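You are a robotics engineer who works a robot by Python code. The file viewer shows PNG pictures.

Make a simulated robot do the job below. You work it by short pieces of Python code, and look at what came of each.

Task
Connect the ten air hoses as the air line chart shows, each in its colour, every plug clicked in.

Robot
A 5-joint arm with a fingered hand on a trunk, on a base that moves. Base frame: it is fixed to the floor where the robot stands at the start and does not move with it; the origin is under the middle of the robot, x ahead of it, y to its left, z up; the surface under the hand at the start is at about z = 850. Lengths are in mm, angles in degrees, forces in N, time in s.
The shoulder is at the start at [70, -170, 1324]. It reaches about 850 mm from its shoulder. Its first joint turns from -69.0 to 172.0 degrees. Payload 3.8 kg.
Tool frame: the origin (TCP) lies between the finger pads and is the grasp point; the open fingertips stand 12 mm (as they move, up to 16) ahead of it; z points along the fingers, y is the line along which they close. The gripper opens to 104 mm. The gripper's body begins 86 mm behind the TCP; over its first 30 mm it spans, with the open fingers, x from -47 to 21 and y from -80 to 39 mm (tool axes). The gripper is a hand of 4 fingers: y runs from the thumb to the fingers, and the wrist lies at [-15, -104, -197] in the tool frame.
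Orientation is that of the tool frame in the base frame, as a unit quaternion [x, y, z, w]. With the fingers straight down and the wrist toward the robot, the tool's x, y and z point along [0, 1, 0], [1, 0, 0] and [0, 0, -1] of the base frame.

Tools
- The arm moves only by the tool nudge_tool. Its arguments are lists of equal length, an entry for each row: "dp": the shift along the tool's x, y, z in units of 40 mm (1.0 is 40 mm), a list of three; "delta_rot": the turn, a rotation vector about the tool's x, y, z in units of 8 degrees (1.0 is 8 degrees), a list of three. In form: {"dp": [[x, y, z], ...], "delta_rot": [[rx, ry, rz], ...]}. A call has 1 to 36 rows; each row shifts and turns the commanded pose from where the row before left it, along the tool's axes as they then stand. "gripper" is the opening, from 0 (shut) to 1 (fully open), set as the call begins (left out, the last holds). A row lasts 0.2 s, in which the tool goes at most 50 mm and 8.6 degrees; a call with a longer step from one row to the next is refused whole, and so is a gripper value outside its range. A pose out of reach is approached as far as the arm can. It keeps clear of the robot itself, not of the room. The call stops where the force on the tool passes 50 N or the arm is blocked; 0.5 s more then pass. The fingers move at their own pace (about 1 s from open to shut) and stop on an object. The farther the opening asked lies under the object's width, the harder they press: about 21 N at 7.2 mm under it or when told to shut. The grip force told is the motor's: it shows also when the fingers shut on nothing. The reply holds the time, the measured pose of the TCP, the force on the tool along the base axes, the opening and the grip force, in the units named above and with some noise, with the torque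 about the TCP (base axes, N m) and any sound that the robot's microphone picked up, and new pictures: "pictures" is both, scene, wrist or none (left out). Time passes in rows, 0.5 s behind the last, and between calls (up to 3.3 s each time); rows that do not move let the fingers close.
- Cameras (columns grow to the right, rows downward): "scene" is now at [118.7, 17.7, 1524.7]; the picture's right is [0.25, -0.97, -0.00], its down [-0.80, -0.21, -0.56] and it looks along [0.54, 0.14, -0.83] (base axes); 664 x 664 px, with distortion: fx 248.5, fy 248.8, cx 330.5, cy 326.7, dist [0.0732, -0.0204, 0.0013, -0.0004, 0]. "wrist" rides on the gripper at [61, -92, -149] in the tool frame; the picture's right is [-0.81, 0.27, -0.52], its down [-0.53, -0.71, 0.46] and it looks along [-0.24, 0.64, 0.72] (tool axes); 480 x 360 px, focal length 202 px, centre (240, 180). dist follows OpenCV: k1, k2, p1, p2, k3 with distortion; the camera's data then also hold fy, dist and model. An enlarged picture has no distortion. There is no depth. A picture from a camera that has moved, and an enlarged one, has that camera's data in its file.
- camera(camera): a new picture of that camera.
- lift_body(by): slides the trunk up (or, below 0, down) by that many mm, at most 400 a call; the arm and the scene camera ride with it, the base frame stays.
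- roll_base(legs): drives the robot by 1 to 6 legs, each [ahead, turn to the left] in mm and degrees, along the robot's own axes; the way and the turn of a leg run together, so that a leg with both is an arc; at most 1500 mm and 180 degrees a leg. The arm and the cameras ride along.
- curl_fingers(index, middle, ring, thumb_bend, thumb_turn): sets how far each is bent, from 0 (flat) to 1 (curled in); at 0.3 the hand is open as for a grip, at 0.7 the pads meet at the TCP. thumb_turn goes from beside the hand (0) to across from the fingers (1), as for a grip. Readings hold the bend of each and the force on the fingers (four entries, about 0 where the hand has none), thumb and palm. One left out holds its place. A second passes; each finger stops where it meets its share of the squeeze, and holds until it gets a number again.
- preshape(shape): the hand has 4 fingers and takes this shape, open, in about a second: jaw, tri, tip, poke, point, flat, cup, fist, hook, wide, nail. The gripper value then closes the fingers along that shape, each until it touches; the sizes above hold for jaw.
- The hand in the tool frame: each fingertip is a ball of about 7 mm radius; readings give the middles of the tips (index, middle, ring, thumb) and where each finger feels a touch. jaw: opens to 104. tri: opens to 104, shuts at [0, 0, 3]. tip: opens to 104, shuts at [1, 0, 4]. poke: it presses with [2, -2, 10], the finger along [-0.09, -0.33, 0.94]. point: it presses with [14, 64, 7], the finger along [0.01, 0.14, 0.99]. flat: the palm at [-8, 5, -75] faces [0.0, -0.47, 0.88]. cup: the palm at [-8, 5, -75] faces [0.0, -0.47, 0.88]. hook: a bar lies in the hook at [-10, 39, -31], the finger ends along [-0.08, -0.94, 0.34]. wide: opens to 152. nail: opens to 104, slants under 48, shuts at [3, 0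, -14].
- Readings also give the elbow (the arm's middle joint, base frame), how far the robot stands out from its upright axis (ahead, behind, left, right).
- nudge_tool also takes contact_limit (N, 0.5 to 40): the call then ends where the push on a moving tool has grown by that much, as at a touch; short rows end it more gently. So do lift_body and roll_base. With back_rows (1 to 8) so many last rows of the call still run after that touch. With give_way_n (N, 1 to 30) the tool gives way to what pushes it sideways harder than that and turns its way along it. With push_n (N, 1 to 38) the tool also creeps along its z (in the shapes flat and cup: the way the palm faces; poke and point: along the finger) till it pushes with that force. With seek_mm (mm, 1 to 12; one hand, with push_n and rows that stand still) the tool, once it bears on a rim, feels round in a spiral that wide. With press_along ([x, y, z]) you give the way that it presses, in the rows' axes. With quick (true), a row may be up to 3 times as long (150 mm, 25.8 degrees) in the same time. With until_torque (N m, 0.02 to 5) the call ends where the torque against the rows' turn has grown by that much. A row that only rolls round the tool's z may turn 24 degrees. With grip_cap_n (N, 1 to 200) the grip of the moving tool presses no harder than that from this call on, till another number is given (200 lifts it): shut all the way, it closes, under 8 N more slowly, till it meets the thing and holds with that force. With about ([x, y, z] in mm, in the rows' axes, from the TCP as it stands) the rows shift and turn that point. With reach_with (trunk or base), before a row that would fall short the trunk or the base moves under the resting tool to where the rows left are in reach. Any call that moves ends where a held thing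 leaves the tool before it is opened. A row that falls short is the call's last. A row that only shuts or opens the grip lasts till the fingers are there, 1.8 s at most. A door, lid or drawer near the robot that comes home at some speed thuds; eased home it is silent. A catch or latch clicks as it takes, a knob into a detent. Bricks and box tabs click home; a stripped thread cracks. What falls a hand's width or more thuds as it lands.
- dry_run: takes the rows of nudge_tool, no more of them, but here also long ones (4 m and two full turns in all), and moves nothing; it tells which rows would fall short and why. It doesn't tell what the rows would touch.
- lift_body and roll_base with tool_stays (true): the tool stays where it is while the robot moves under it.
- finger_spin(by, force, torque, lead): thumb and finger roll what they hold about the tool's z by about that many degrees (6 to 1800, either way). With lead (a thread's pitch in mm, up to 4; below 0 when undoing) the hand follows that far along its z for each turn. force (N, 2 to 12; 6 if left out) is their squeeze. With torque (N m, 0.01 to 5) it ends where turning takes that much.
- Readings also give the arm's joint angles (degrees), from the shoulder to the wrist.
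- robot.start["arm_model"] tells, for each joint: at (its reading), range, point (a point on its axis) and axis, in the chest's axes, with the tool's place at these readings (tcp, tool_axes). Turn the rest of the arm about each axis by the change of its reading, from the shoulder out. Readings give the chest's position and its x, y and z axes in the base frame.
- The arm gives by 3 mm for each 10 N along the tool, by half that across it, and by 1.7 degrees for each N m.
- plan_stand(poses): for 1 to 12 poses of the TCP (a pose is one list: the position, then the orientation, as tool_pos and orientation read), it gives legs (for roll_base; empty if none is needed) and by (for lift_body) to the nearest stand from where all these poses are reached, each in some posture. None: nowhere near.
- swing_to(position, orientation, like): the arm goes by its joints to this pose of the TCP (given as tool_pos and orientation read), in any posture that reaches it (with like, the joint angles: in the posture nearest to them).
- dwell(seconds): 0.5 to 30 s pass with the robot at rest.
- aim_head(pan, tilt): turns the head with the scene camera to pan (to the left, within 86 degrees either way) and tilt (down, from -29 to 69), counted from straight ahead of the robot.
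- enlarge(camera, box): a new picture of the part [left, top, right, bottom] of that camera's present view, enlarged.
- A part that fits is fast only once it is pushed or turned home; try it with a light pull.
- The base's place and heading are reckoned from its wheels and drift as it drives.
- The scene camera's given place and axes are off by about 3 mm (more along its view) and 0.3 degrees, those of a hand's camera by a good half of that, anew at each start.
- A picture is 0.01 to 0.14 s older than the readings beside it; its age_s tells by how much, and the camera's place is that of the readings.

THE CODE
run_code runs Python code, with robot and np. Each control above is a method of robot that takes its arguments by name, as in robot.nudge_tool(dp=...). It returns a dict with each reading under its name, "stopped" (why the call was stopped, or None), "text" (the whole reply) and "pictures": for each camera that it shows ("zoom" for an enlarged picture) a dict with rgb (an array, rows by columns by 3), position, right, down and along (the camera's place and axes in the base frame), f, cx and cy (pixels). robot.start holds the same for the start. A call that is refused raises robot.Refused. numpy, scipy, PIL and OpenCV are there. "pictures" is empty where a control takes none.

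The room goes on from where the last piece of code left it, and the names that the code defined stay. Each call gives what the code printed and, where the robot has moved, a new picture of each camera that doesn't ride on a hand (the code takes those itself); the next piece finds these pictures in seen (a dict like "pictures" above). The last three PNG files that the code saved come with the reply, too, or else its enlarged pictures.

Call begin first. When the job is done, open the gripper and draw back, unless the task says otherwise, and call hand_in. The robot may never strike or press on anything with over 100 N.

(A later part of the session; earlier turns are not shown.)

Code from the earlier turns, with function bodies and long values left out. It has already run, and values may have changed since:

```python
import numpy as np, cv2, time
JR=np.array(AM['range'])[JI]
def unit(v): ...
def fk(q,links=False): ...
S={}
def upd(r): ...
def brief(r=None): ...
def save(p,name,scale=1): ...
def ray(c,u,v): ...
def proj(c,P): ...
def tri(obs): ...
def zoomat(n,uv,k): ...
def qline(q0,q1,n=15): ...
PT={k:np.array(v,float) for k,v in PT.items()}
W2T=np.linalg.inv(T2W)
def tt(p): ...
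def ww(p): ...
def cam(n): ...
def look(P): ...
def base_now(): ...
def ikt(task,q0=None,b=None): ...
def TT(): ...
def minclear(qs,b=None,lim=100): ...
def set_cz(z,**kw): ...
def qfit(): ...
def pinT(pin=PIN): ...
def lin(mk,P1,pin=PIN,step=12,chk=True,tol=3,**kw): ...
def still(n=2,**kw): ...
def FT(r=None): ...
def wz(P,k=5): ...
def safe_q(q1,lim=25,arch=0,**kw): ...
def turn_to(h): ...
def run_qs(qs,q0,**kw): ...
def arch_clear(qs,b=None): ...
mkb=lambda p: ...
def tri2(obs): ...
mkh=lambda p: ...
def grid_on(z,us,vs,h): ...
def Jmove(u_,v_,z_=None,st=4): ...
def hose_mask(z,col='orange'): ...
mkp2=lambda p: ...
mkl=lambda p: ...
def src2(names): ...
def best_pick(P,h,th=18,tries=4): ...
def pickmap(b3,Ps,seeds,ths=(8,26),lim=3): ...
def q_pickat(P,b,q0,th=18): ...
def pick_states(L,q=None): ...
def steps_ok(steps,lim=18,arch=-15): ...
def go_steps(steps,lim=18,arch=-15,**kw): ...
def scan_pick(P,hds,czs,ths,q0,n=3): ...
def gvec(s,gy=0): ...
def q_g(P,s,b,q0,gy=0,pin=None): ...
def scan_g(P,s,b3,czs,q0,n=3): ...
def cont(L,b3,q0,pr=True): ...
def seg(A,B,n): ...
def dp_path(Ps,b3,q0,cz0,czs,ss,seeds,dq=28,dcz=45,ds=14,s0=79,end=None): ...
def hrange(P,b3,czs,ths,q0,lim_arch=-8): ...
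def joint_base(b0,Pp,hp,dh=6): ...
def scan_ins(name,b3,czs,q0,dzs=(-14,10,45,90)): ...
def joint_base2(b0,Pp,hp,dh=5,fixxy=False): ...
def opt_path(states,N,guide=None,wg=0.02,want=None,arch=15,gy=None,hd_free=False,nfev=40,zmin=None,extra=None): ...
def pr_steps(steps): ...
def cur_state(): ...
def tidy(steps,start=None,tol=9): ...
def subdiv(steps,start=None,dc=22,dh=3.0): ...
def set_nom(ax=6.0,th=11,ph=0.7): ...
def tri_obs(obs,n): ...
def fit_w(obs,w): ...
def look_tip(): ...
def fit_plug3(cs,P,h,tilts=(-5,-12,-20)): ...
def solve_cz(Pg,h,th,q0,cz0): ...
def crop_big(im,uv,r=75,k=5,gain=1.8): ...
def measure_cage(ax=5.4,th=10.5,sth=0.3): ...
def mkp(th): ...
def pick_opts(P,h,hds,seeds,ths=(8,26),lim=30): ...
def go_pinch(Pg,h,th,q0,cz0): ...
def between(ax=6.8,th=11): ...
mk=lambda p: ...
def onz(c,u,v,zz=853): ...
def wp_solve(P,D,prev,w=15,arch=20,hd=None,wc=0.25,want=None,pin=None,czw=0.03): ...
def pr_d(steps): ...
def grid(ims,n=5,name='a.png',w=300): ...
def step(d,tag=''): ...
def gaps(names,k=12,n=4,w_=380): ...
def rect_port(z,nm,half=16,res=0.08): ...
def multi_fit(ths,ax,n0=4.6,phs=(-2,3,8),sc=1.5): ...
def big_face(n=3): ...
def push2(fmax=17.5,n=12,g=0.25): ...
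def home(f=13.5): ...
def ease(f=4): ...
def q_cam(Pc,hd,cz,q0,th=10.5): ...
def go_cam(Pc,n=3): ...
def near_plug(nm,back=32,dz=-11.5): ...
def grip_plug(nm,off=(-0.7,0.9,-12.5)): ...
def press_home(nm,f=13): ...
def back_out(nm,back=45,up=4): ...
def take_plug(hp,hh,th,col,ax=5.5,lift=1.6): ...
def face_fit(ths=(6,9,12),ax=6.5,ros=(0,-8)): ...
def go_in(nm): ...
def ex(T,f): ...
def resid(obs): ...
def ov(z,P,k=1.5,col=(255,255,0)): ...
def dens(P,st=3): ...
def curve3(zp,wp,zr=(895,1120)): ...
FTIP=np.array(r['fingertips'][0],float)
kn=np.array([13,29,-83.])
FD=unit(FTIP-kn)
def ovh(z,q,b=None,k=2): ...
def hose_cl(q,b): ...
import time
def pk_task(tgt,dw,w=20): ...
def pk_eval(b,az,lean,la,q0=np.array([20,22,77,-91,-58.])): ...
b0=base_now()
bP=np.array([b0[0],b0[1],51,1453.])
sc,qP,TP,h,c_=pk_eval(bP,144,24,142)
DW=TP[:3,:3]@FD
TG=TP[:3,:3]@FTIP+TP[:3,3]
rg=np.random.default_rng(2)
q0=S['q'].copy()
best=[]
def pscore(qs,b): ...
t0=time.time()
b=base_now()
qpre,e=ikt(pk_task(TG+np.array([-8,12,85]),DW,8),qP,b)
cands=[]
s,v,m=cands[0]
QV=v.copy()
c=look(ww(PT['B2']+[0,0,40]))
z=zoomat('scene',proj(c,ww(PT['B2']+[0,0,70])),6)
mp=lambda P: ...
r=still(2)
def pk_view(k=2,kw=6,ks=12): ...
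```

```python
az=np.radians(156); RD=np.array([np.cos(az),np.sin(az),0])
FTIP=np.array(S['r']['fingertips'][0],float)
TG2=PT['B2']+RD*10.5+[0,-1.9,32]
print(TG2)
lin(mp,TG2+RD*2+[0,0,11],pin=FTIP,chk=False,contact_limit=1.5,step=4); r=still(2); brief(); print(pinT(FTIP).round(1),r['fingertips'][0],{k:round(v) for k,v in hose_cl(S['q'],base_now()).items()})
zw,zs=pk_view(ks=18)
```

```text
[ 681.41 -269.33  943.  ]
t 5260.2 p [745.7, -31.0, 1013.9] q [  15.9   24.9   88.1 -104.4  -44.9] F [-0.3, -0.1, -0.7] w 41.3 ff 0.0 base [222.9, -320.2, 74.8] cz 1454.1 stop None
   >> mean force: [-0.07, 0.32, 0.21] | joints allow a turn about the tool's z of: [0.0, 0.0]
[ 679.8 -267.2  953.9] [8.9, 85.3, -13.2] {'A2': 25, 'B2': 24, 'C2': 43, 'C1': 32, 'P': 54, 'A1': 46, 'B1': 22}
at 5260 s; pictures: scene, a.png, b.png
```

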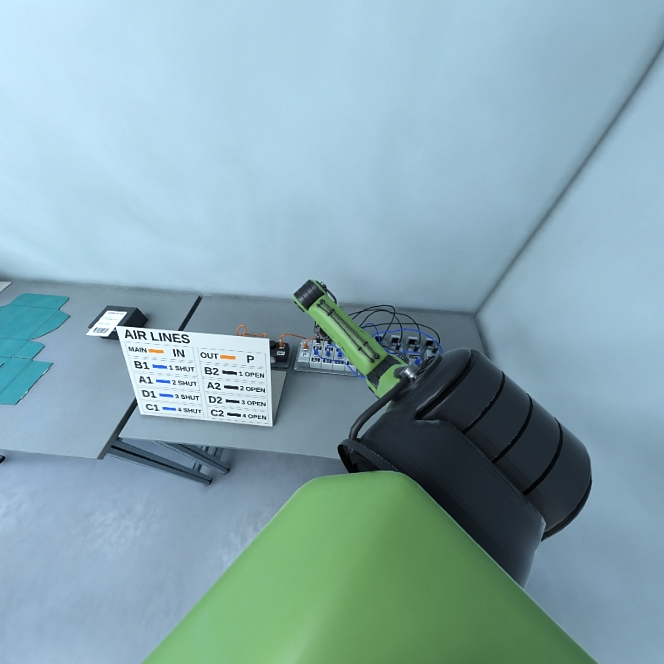

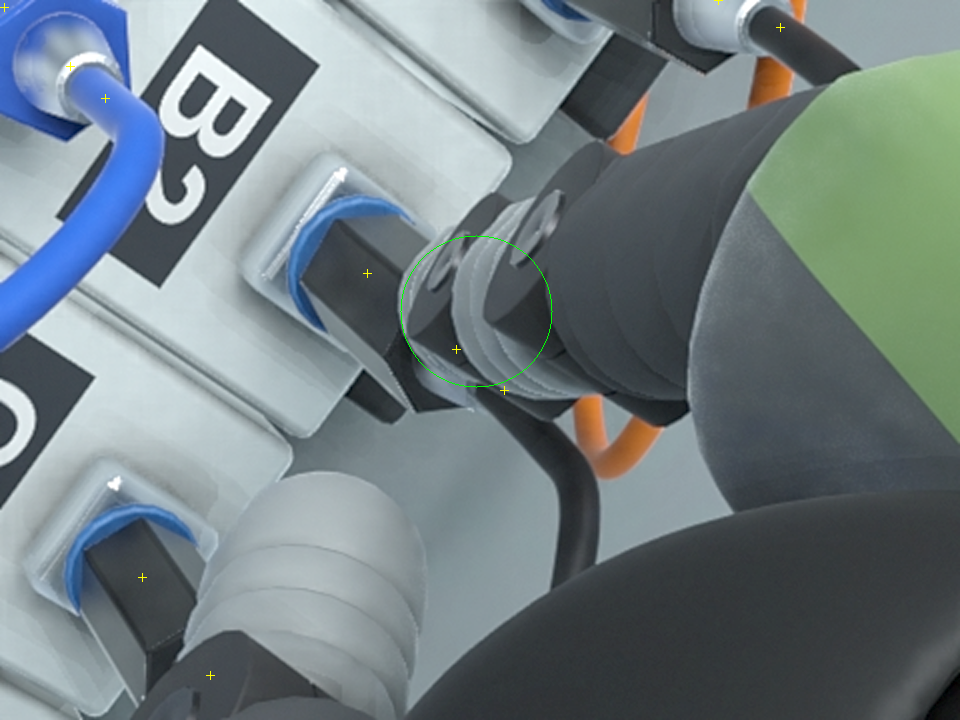

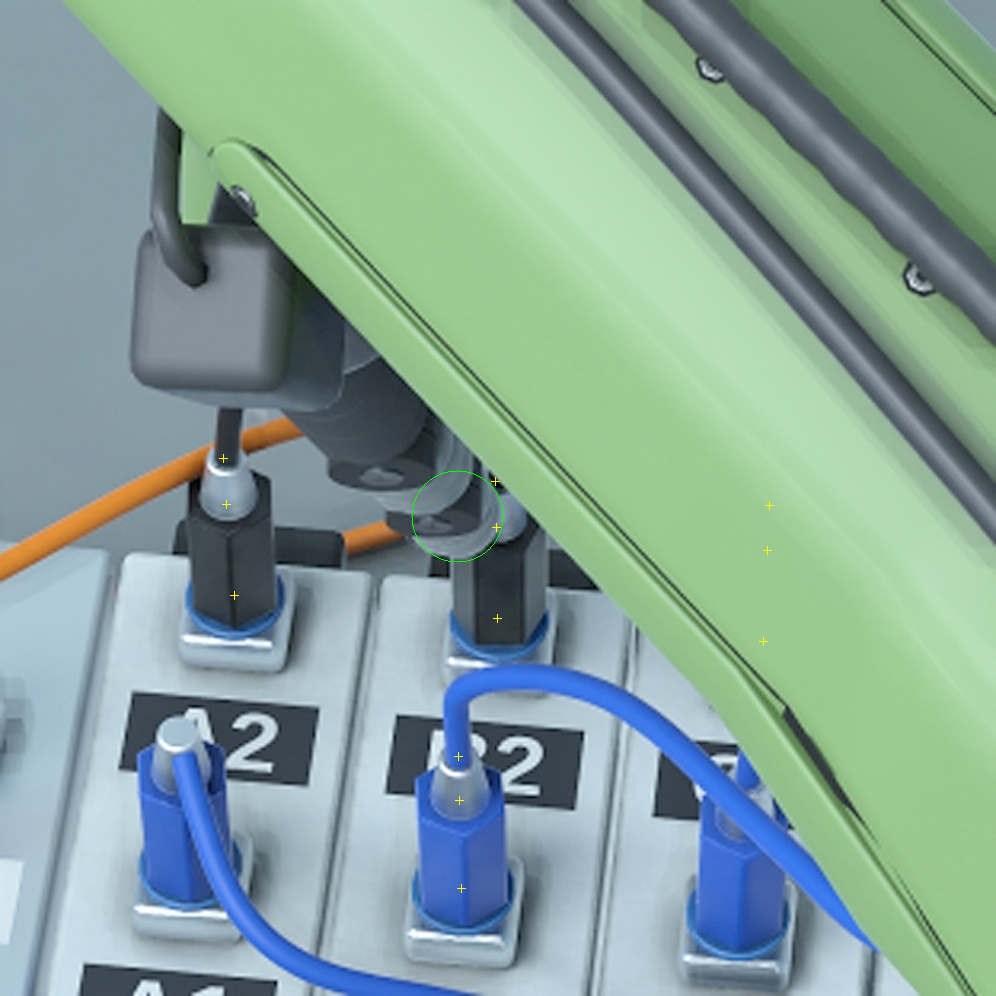

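```python
def pk_step(P,lim=1.5,step=0.7):
    r=lin(mp,P,pin=FTIP,chk=False,contact_limit=lim,step=step); st=r['stopped']; snd=[l for l in r['text'].split('\n') if 'sound' in l or 'heard' in l]
    r=still(3); snd+=[l for l in r['text'].split('\n') if 'sound' in l or 'heard' in l]
    print(pinT(np.array(r['fingertips'][0],float)).round(1),'F',FT().round(1),'tip',r['fingertips'][0],r['finger forces'],st,snd); return r
pk_step(TG2+[0,0,4])
r=pk_step(TG2+[0,0,-3.5],step=0.5); print(r['text'])
zw,zs=pk_view(ks=18)
```

```text
[ 681.4 -268.2  946.9] F [-0.2  0.1  0.4] tip [9.9, 85.2, -12.4] [0.2, 0.0, 0.1, 0.1, 0.0, 0.1] None []
[ 683.7 -265.7  942.3] F [-0.3  0.3  0. ] tip [8.7, 88.8, -15.9] [0.6, 0.0, 0.0, 0.1, 0.0, 0.0] stopped in row 10: the force on the tool changed by as much as was asked; the commanded pose now lies on the row's line, as far along as the tool got []
time_s: 5267.8
tool_pos: [747.2, -33.4, 1002.9]
orientation: [-0.105, 0.88, -0.406, 0.221]
force: [0.1, -0.4, 0.5]
mean force: [-0.34, 0.13, 0.05]
ft_torque: [0.01, 0.06, 0.02]
width: 44.3
finger_force: 0.3
shape: fingers
bend: [0.06, 1.0, 1.0, 1.0, 0.87]
finger forces: [0.6, 0.0, 0.0, 0.1, 0.0, 0.0]
fingertips: [[8.7, 88.8, -15.9], [-10.2, -6.6, -56.8], [-25.1, -10.0, -63.2], [17.9, 30.3, -26.4]]
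touch: [[8.5, 90.1, -9.9], -, -, -]
joint angles: [15.6, 24.8, 0.0, 86.3, 0.0, -102.7, -42.4]
elbow: [574.5, -231.9, 1167.5]
joints allow a turn about the tool's z of: [0.0, 0.0]
trunk travel left (down, up): [-907.0, 33.0]
robot x, y, heading: [222.9, -320.3, 74.8]
stands out: [510.0, 272.0, 309.0, 436.0]
chest position: [223.9, -324.5, 1454.1]
chest axes: [[0.2638, 0.9646, 0.0001], [-0.9646, 0.2638, 0.0001], [0.0, -0.0001, 1.0]]
head pan, tilt: [-44.4, 52.0]
at 5268 s; pictures: scene, a.png, b.png
```

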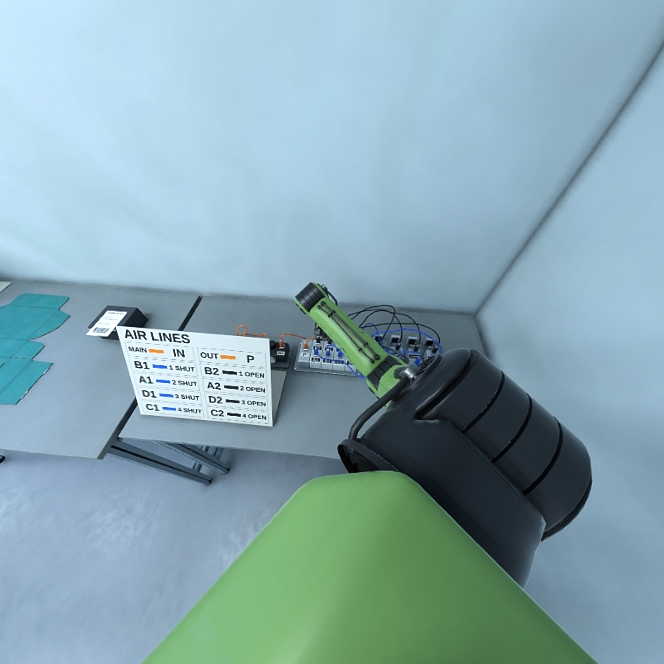

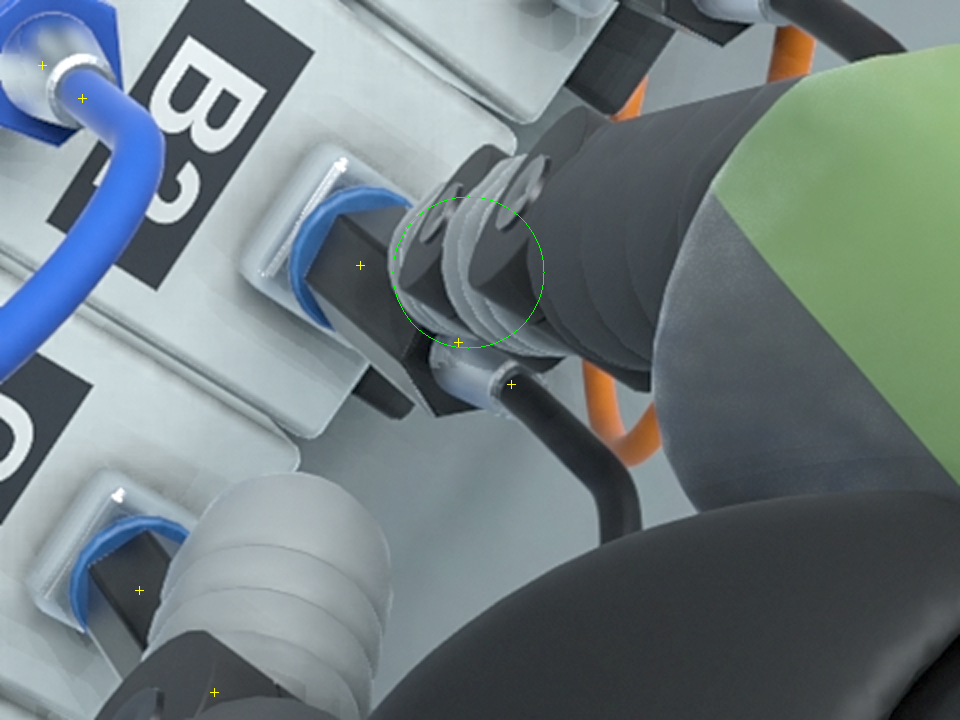

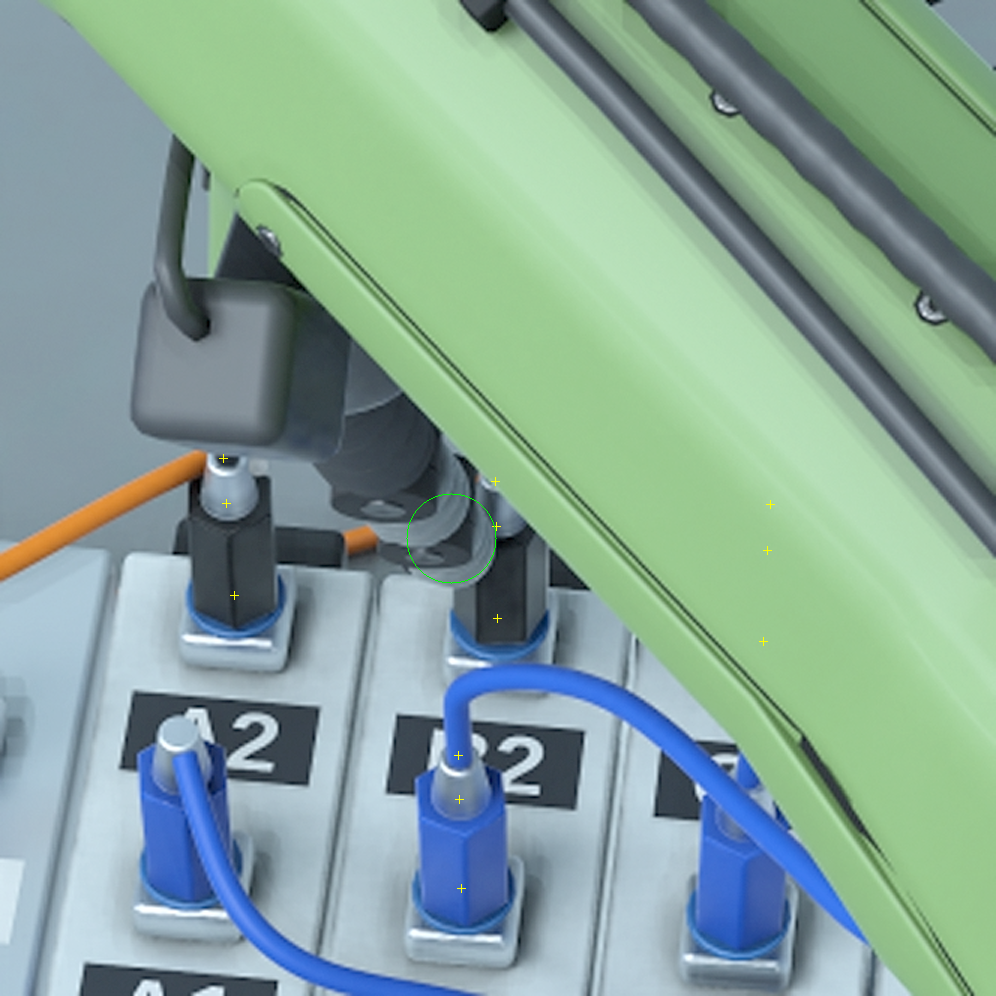

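```python
def tipnow(): return pinT(np.array(S['r']['fingertips'][0],float))
t_0=tipnow(); T=TT(); sdir=unit(T[:3,:3]@(np.array(S['r']['fingertips'][0])-kn)); print(sdir)
Pc=pinT(FTIP).copy()
for i in range(6):
    r=pk_step(pinT(FTIP)+sdir*1.2,lim=4,step=0.6); t=tipnow(); F=FT()
    print('   bend',r['bend'][0],'touch',r['touch'][0],'moved',(t-t_0).round(1))
    if np.linalg.norm(F)>8 or np.linalg.norm((t-t_0)[:2])>3: break
zw,zs=pk_view(ks=18)
```

```text
[ 0.34 -0.21 -0.92]
[ 680.4 -267.8  940. ] F [-0.8  0.4  1.2] tip [10.6, 87.8, -14.9] [0.6, 0.1, 0.0, 0.0, 0.2, 0.0] None []
   bend 0.07 touch [8.0, 89.8, -8.2] moved [-3.3 -2.1 -2.3]
at 5270 s; pictures: scene, a.png, b.png
```

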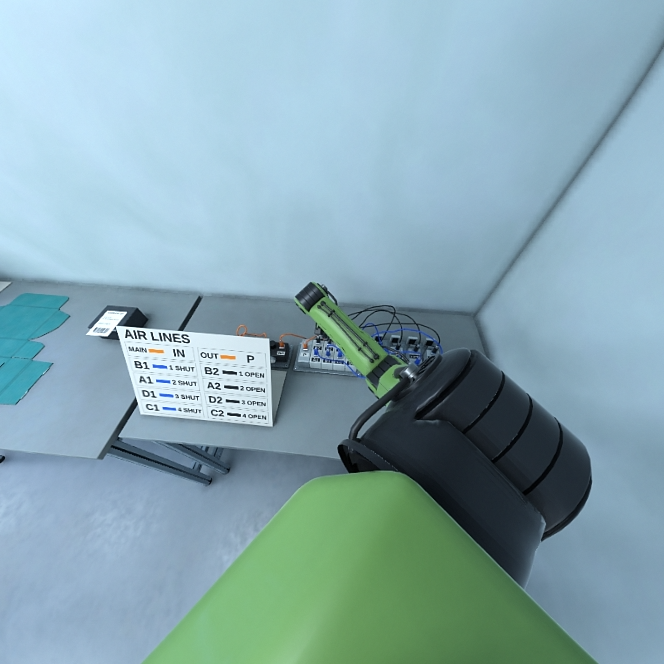

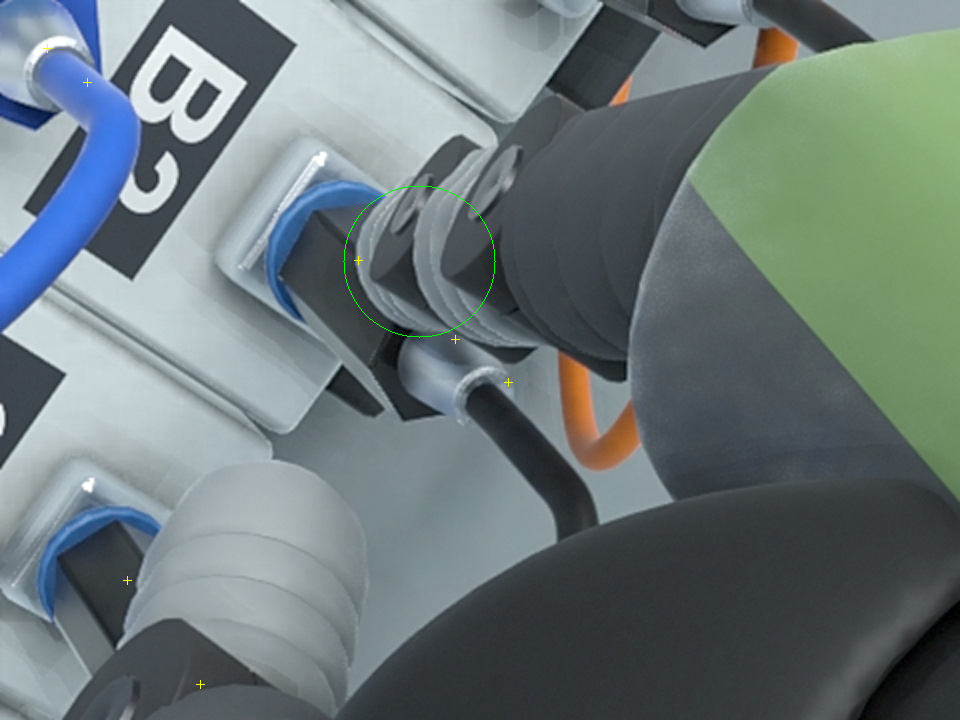

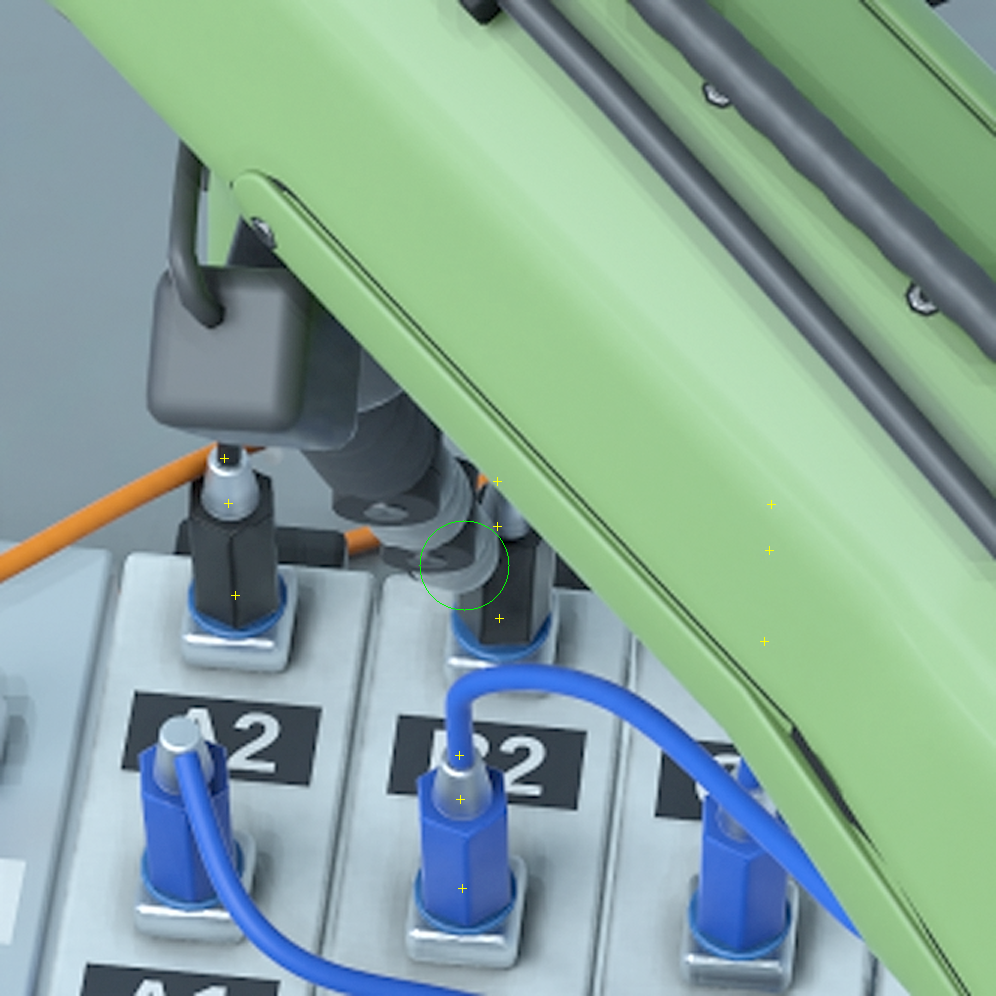

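```python
def pk_push(d,lim=4,n=2):
    q0=qfit(); C=W2T@S['C']; T0=C@fk(q0); p0=T0[:3,:3]@FTIP+T0[:3,3]; qs=[]; q=q0
    for i in range(1,n+1):
        tg=p0+np.array(d)*i/n
        q,e=ikt(lambda T:np.r_[T[:3,:3]@FTIP+T[:3,3]-tg,15*(T[:3,:3]@FD-T0[:3,:3]@FD),3*(T[:3,0]-T0[:3,0])],q); qs.append(q)
    r=run_qs(qs,q0,**({'contact_limit':lim} if lim else {})); st=r['stopped']; snd=[l for l in r['text'].split('\n') if 'sound' in l or 'heard' in l]
    r=still(3); snd+=[l for l in r['text'].split('\n') if 'sound' in l or 'heard' in l]
    print(tipnow().round(1),'F',FT().round(1),'tip',r['fingertips'][0],r['bend'][0],r['finger forces'][0],r['touch'][0],bool(st),snd); return r
fr=[]
for i in range(4):
    r=pk_push(sdir*1.0); fr.append(wz(PT['B2']+[0,0,25],8))
    if np.linalg.norm(FT())>8 or tipnow()[2]<936: break
grid(fr,n=2,w=600)
```

```text
Traceback (most recent call last):
  File "code725", line 11, in <module>
    r=pk_push(sdir*1.0); fr.append(wz(PT['B2']+[0,0,25],8))
  File "code725", line 8, in pk_push
    print(tipnow().round(1),'F',FT().round(1),'tip',r['fingertips'][0],r['bend'][0],r['finger forces'][0],r['touch'][0],bool(st),snd); return r
                                                                                                          ~^^^^^^^^^
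KeyError: 'touch'
at 5272 s; pictures: scene
```

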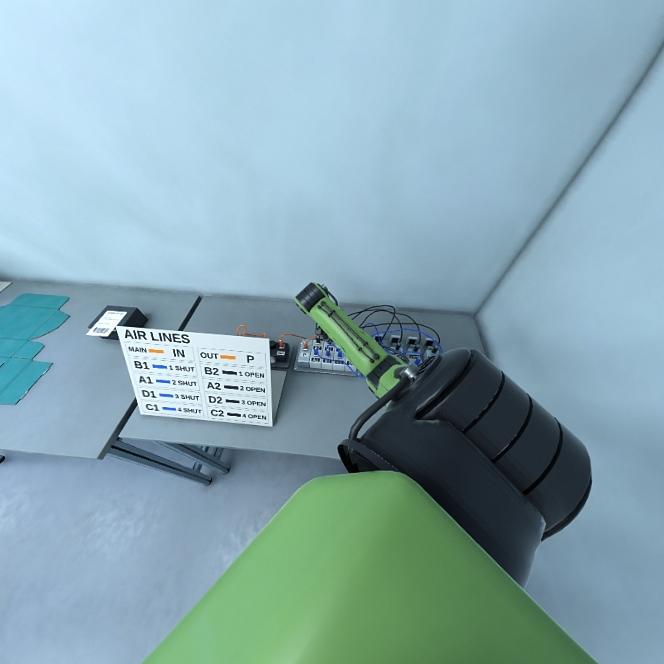

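```python
print(S['r']['text']); print(tipnow().round(1),FT()); zw,zs=pk_view(ks=18)
```

```text
time_s: 5271.5
tool_pos: [750.0, -33.6, 1001.7]
orientation: [-0.118, 0.877, -0.409, 0.224]
force: [0.1, -1.4, 1.0]
mean force: [-0.33, 0.01, 0.24]
ft_torque: [0.0, 0.0, 0.01]
width: 41.0
finger_force: 0.3
shape: fingers
bend: [0.09, 1.0, 1.0, 1.0, 0.87]
finger forces: [0.2, 0.1, 0.1, 0.1, 0.1, 0.0]
fingertips: [[13.8, 84.9, -11.8], [-10.2, -6.6, -56.8], [-25.1, -10.0, -63.2], [17.9, 30.3, -26.4]]
joint angles: [15.8, 24.8, 0.0, 85.5, 0.0, -102.3, -43.9]
elbow: [572.8, -228.9, 1166.2]
joints allow a turn about the tool's z of: [0.0, 0.0]
trunk travel left (down, up): [-907.0, 33.0]
robot x, y, heading: [222.9, -320.3, 74.8]
stands out: [510.0, 272.0, 309.0, 438.0]
chest position: [224.1, -324.4, 1454.1]
chest axes: [[0.2639, 0.9646, 0.0], [-0.9646, 0.2639, 0.0002], [0.0002, 0.0, 1.0]]
head pan, tilt: [-44.4, 52.0]
[ 679.  -273.   939.5] [-0.3   0.14  0.24]
at 5272 s; pictures: a.png, b.png
```

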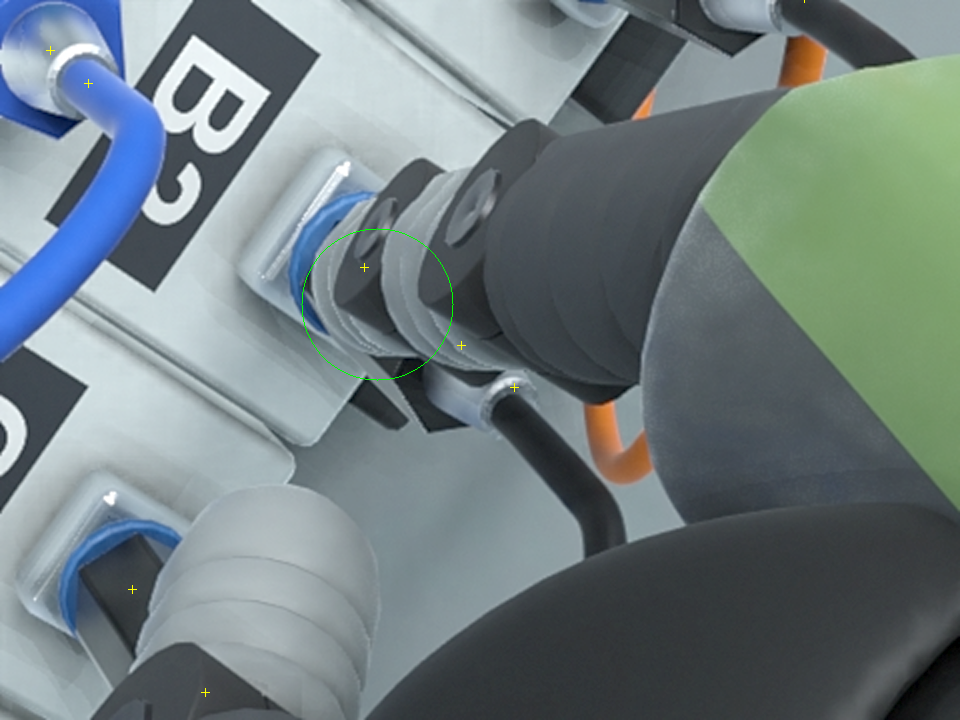

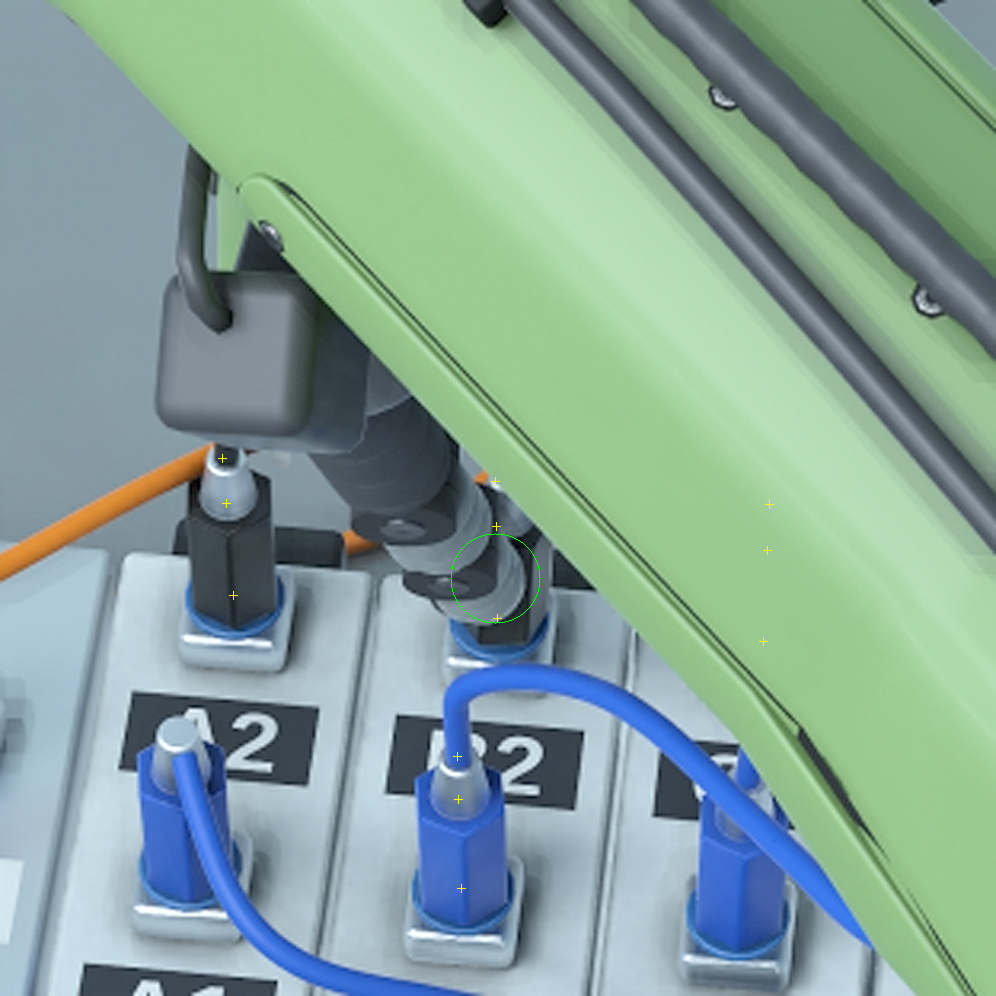

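```python
def pk_push(d,lim=4,n=2,rest=True):
    q0=qfit(); C=W2T@S['C']; T0=C@fk(q0); p0=T0[:3,:3]@FTIP+T0[:3,3]; qs=[]; q=q0
    for i in range(1,n+1):
        tg=p0+np.array(d)*i/n
        q,e=ikt(lambda T:np.r_[T[:3,:3]@FTIP+T[:3,3]-tg,15*(T[:3,:3]@FD-T0[:3,:3]@FD),3*(T[:3,0]-T0[:3,0])],q); qs.append(q)
    r=run_qs(qs,q0,**({'contact_limit':lim} if lim else {})); st=r['stopped']; snd=[l for l in r['text'].split('\n') if 'sound' in l or 'heard' in l]; F1=FT(r)
    if rest: r=still(3); snd+=[l for l in r['text'].split('\n') if 'sound' in l or 'heard' in l]
    print(tipnow().round(1),'F',F1.round(1),FT().round(1),'tip',r['fingertips'][0],r['bend'][0],r['finger forces'][0],r.get('touch',[None])[0],st and st[:40],snd); return r
pk_push([-4,3,0],lim=2,n=3)
pk_push([-2,2,12],lim=2,n=5)
r=upd(robot.curl_fingers(index=0.1)); r=still(3); print(r['bend'],r['fingertips'][0])
zw,zs=pk_view(ks=18)
```

```text
[ 673.6 -268.9  939.1] F [0.  0.  0.5] [ 0.2 -0.1  0.2] tip [13.8, 84.9, -11.8] 0.09 0.1 None None []
[ 672.4 -268.1  949.4] F [ 0.1 -0.3 -0.4] [ 0.2 -0.1 -0. ] tip [13.8, 84.9, -11.8] 0.09 0.0 None None []
[0.1, 1.0, 1.0, 1.0, 0.87] [10.8, 85.1, -12.6]
at 5277 s; pictures: scene, a.png, b.png
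```

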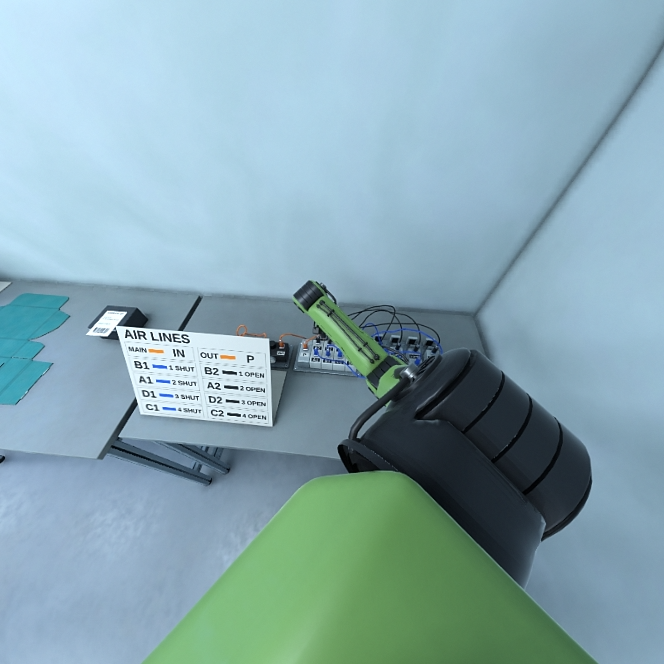

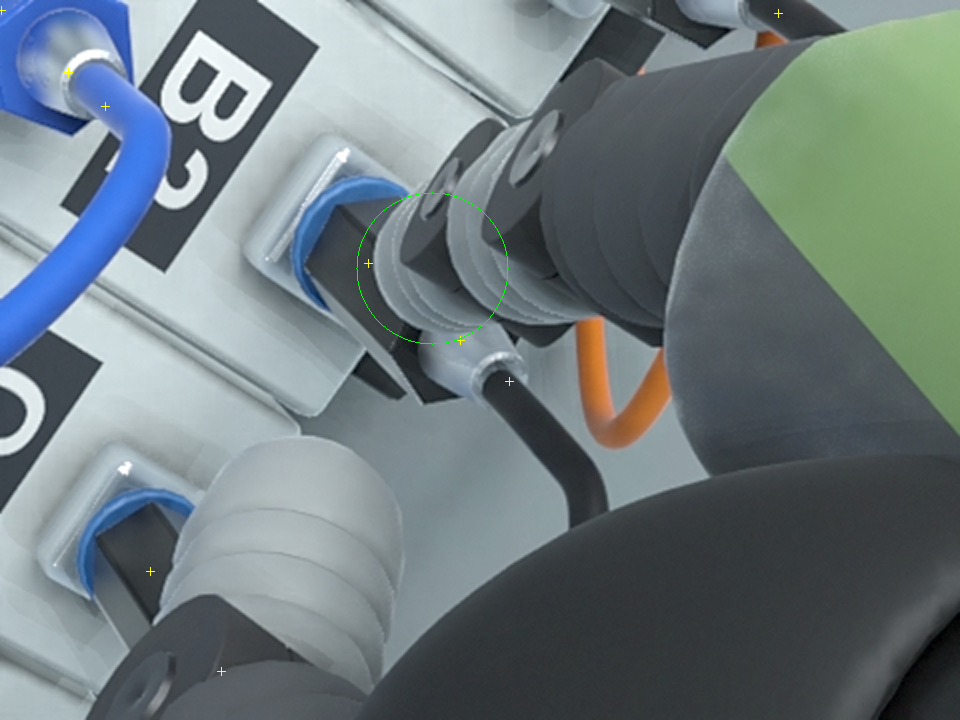

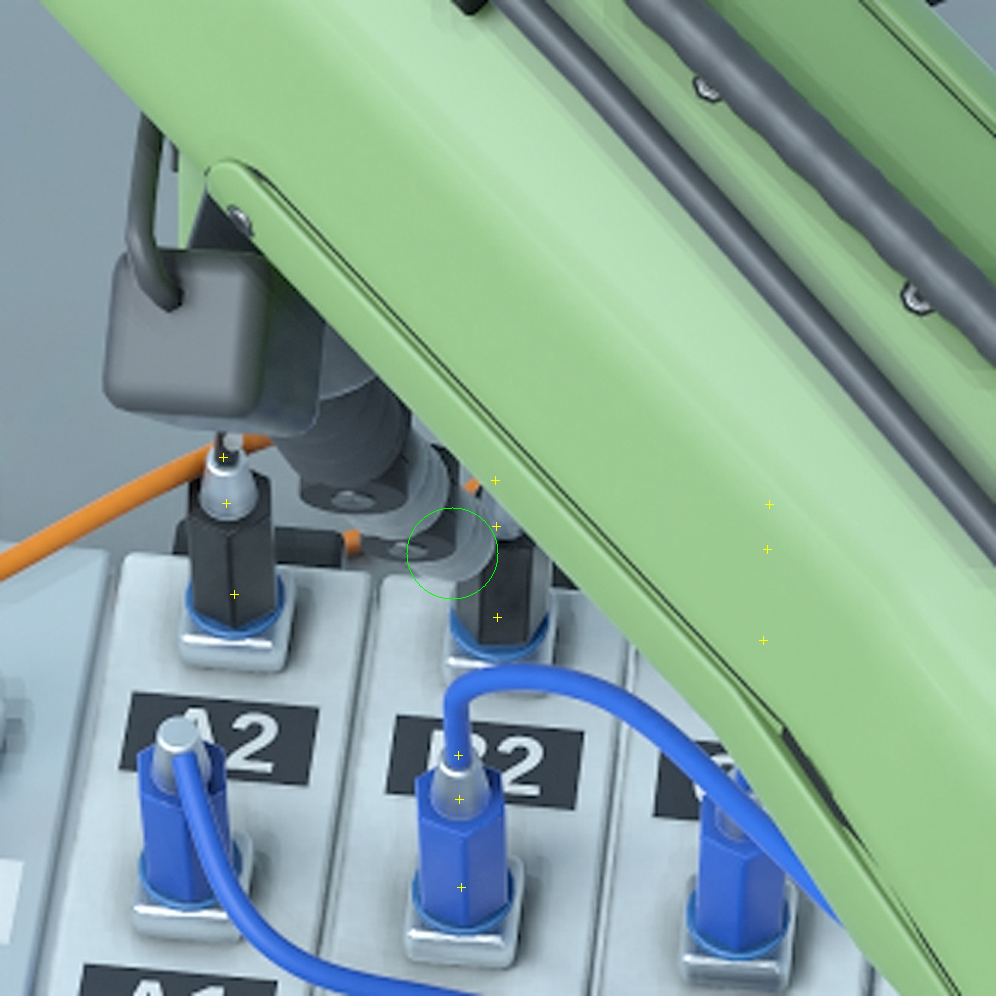

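```python
Pb,e=tri([(zw,451/2,262/2),(zs,448/1.5,537/1.5)]); Pb=tt(Pb); print('ball',Pb.round(1),e.round(1),'model',tipnow().round(1))
def onz(z,u,v,h):
    o,d=ray(z,u,v); o=tt(o); d=W2T[:3,:3]@d; return o+d*(h-o[2])/d[2]
print('cone top',onz(zw,499/2,378/2,947.5).round(1),'hex top',onz(zw,458/2,345/2,938).round(1),'collar',onz(zw,366/2,251/2,911).round(1))
print('scene collar',onz(zs,500/1.5,617/1.5,911).round(1), 'B1 cone',tt(tri([(zw,97/2,78/2),(zs,458/1.5,772/1.5)])[0]).round(1))
for nm_,uv in (('c1',(390,350)),('c2',(424,404))): print(nm_,onz(zw,uv[0]/2,uv[1]/2,938).round(1))
print(tt(zw['position']).round(0),tt(zs['position']).round(0))
```

```text
ball [ 674.5 -265.9  954.9] [0.7 0.7] model [ 675.  -267.   950.8]
cone top [ 690.1 -272.   947.5] hex top [ 689.9 -272.1  938. ] collar [ 689.8 -270.7  911. ]
scene collar [ 691.2 -272.   911. ] B1 cone [ 641.5 -271.   942.2]
c1 [ 683.9 -276.2  938. ]
c2 [ 690.7 -278.8  938. ]
[ 562. -261. 1147.] [ 181. -335. 1666.]
at 5277 s; pictures: none, as the robot has not moved
```

```python
FTIP=np.array(S['r']['fingertips'][0],float); FD=unit(FTIP-kn); sdir=TT()[:3,:3]@FD; print(sdir)
pk_push([1.55,0.4,0],lim=2,n=2); f0=wz(PT['B2']+[0,0,25],8)
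pk_push(sdir*13,lim=9,n=20,rest=False); print(S['r']['text'][:900])
f1=wz(PT['B2']+[0,0,25],8); grid([f0,f1],n=2,w=600,name='c.png')
zw,zs=pk_view(ks=18)
```

```text
[ 0.31 -0.26 -0.92]
[ 676.3 -265.   953.1] F [0.5 1.3 0.6] [-0.   0.2 -0. ] tip [10.8, 85.1, -12.6] 0.1 0.0 None None []
[ 682.4 -267.3  941.6] F [-0.7  0.1  0.3] [-0.7  0.1  0.3] tip [9.1, 85.8, -14.5] 0.1 0.8 [7.6, 86.5, -8.5] None []
time_s: 5283.3
tool_pos: [747.7, -31.8, 1001.1]
orientation: [-0.115, 0.879, -0.406, 0.223]
force: [-0.7, -0.2, 0.3]
ft_torque: [0.02, 0.05, 0.06]
width: 42.2
finger_force: 0.6
shape: fingers
bend: [0.1, 1.0, 1.0, 1.0, 0.87]
finger forces: [0.8, 0.0, 0.0, 0.1, 0.0, 0.0]
fingertips: [[9.1, 85.8, -14.5], [-10.2, -6.6, -56.8], [-25.1, -10.0, -63.2], [17.9, 30.3, -26.4]]
touch: [[7.6, 86.5, -8.5], -, -, -]
joint angles: [15.8, 24.6, 0.0, 85.7, 0.0, -102.3, -43.4]
elbow: [570.9, -228.5, 1162.8]
joints allow a turn about the tool's z of: [0.0, 0.0]
trunk travel left (down, up): [-907.0, 33.0]
robot x, y, heading: [222.9, -320.3, 74.8]
stands out: [512.0, 272.0, 309.0, 435.0]
chest position: [224.0, -324.4, 1454.1]
chest axes: [[0.2638, 0.9646, 0.0], [-0.9646, 0.2638, 0.0001], [0.0001, -0.0001, 1.0]]
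head pan, tilt: [-44.4, 52.0]
at 5283 s; pictures: scene, c.png, a.png, b.png
```

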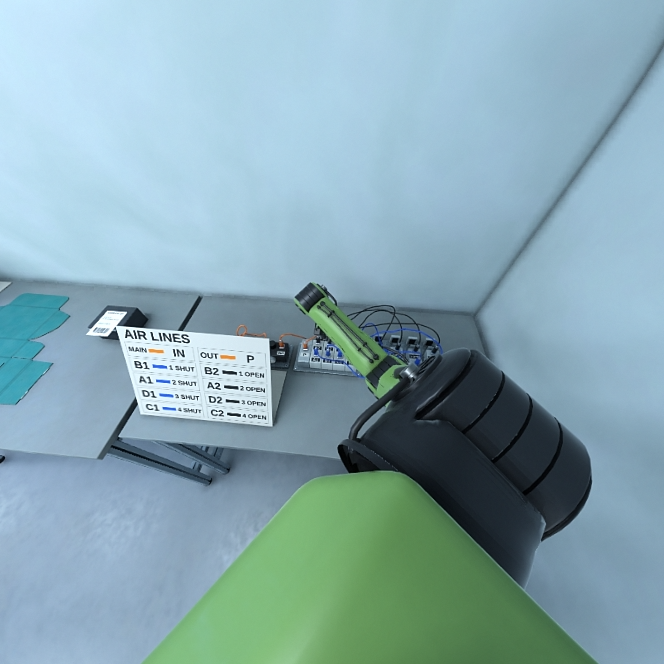

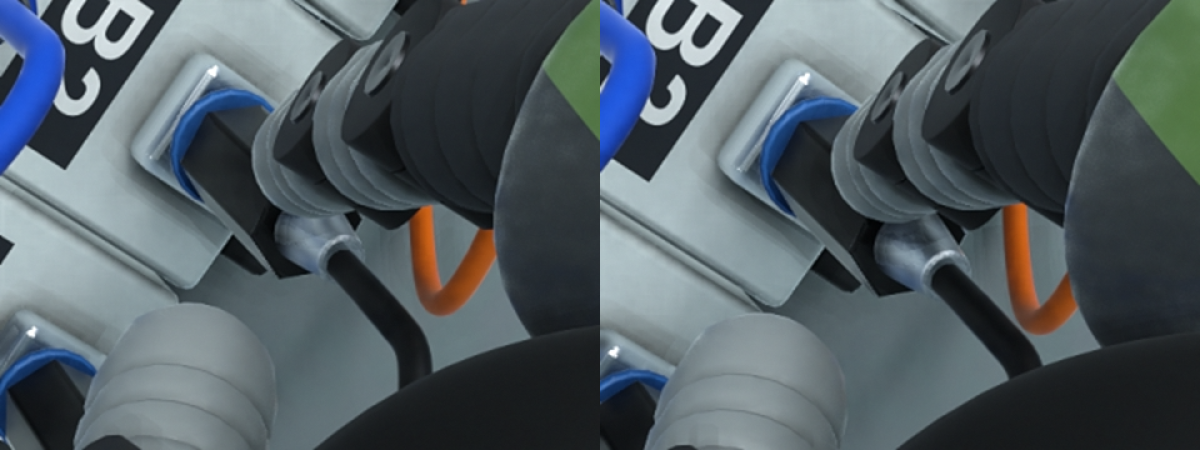

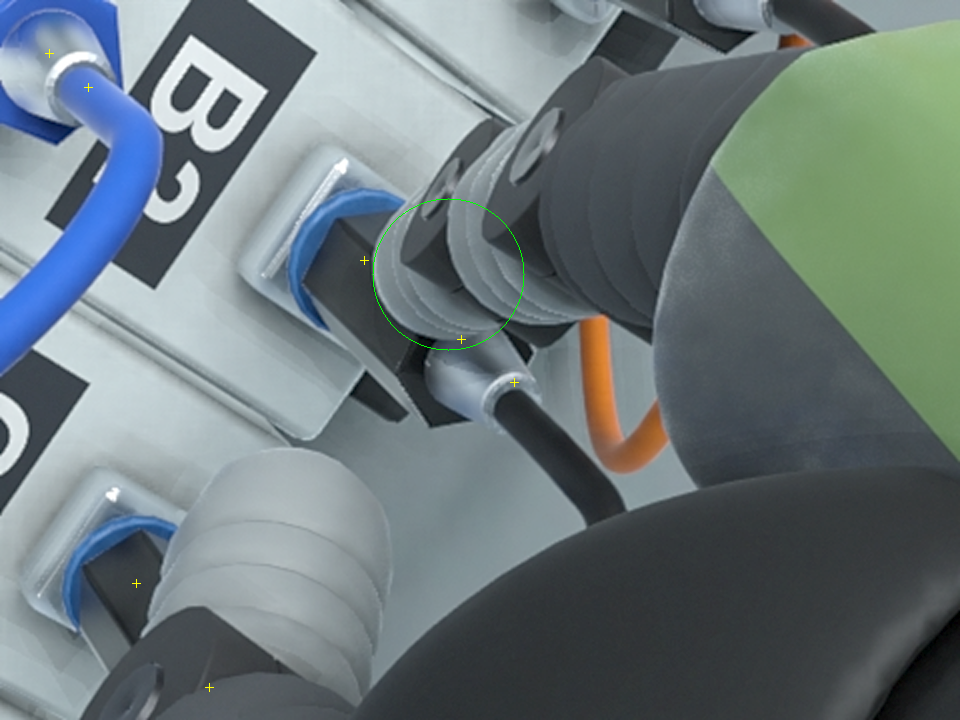

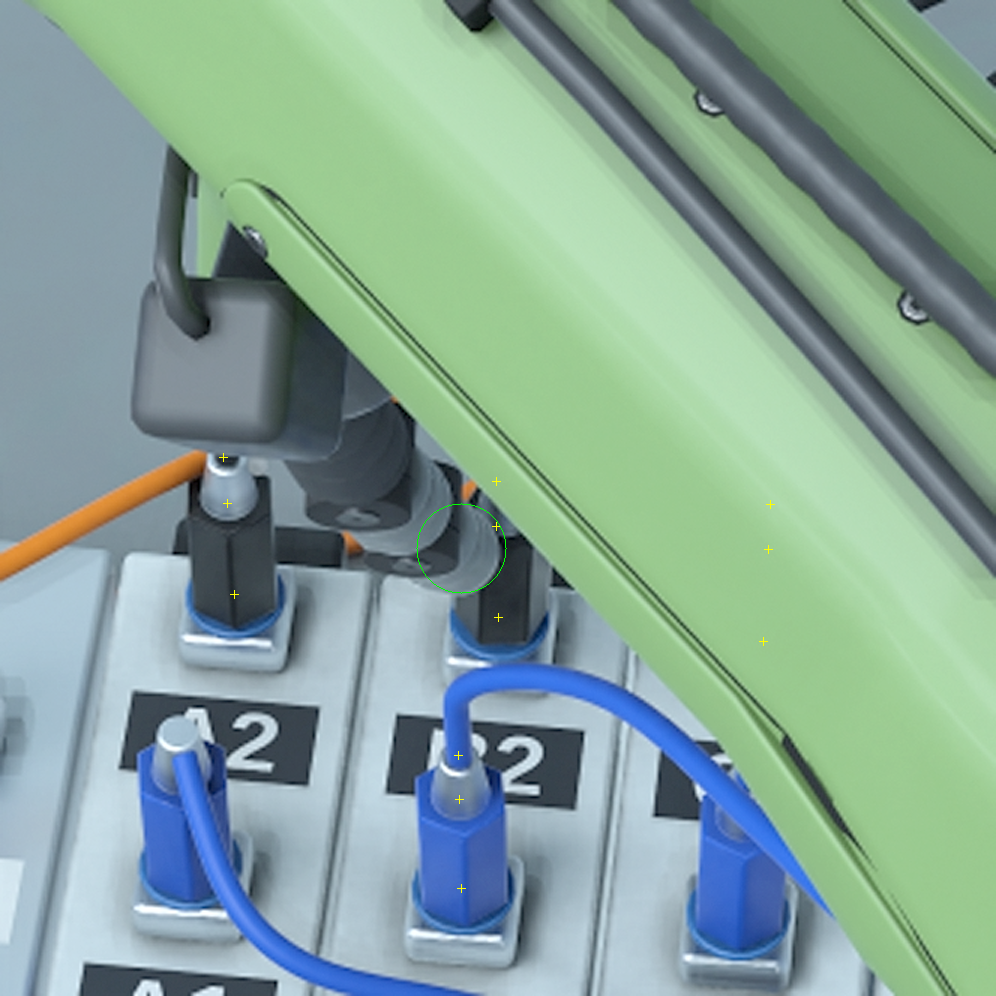

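```python
pk_push(sdir*2,lim=8,n=4); f0=wz(PT['B2']+[0,0,25],8)
zw,zs=pk_view(ks=18)
```

```text
[ 682.9 -267.4  938.6] F [-1.1  1.  -0.5] [-0.5  1.1  0.2] tip [8.5, 86.8, -14.0] 0.09 1.7 [5.4, 85.7, -9.1] None []
at 5286 s; pictures: scene, a.png, b.png
```

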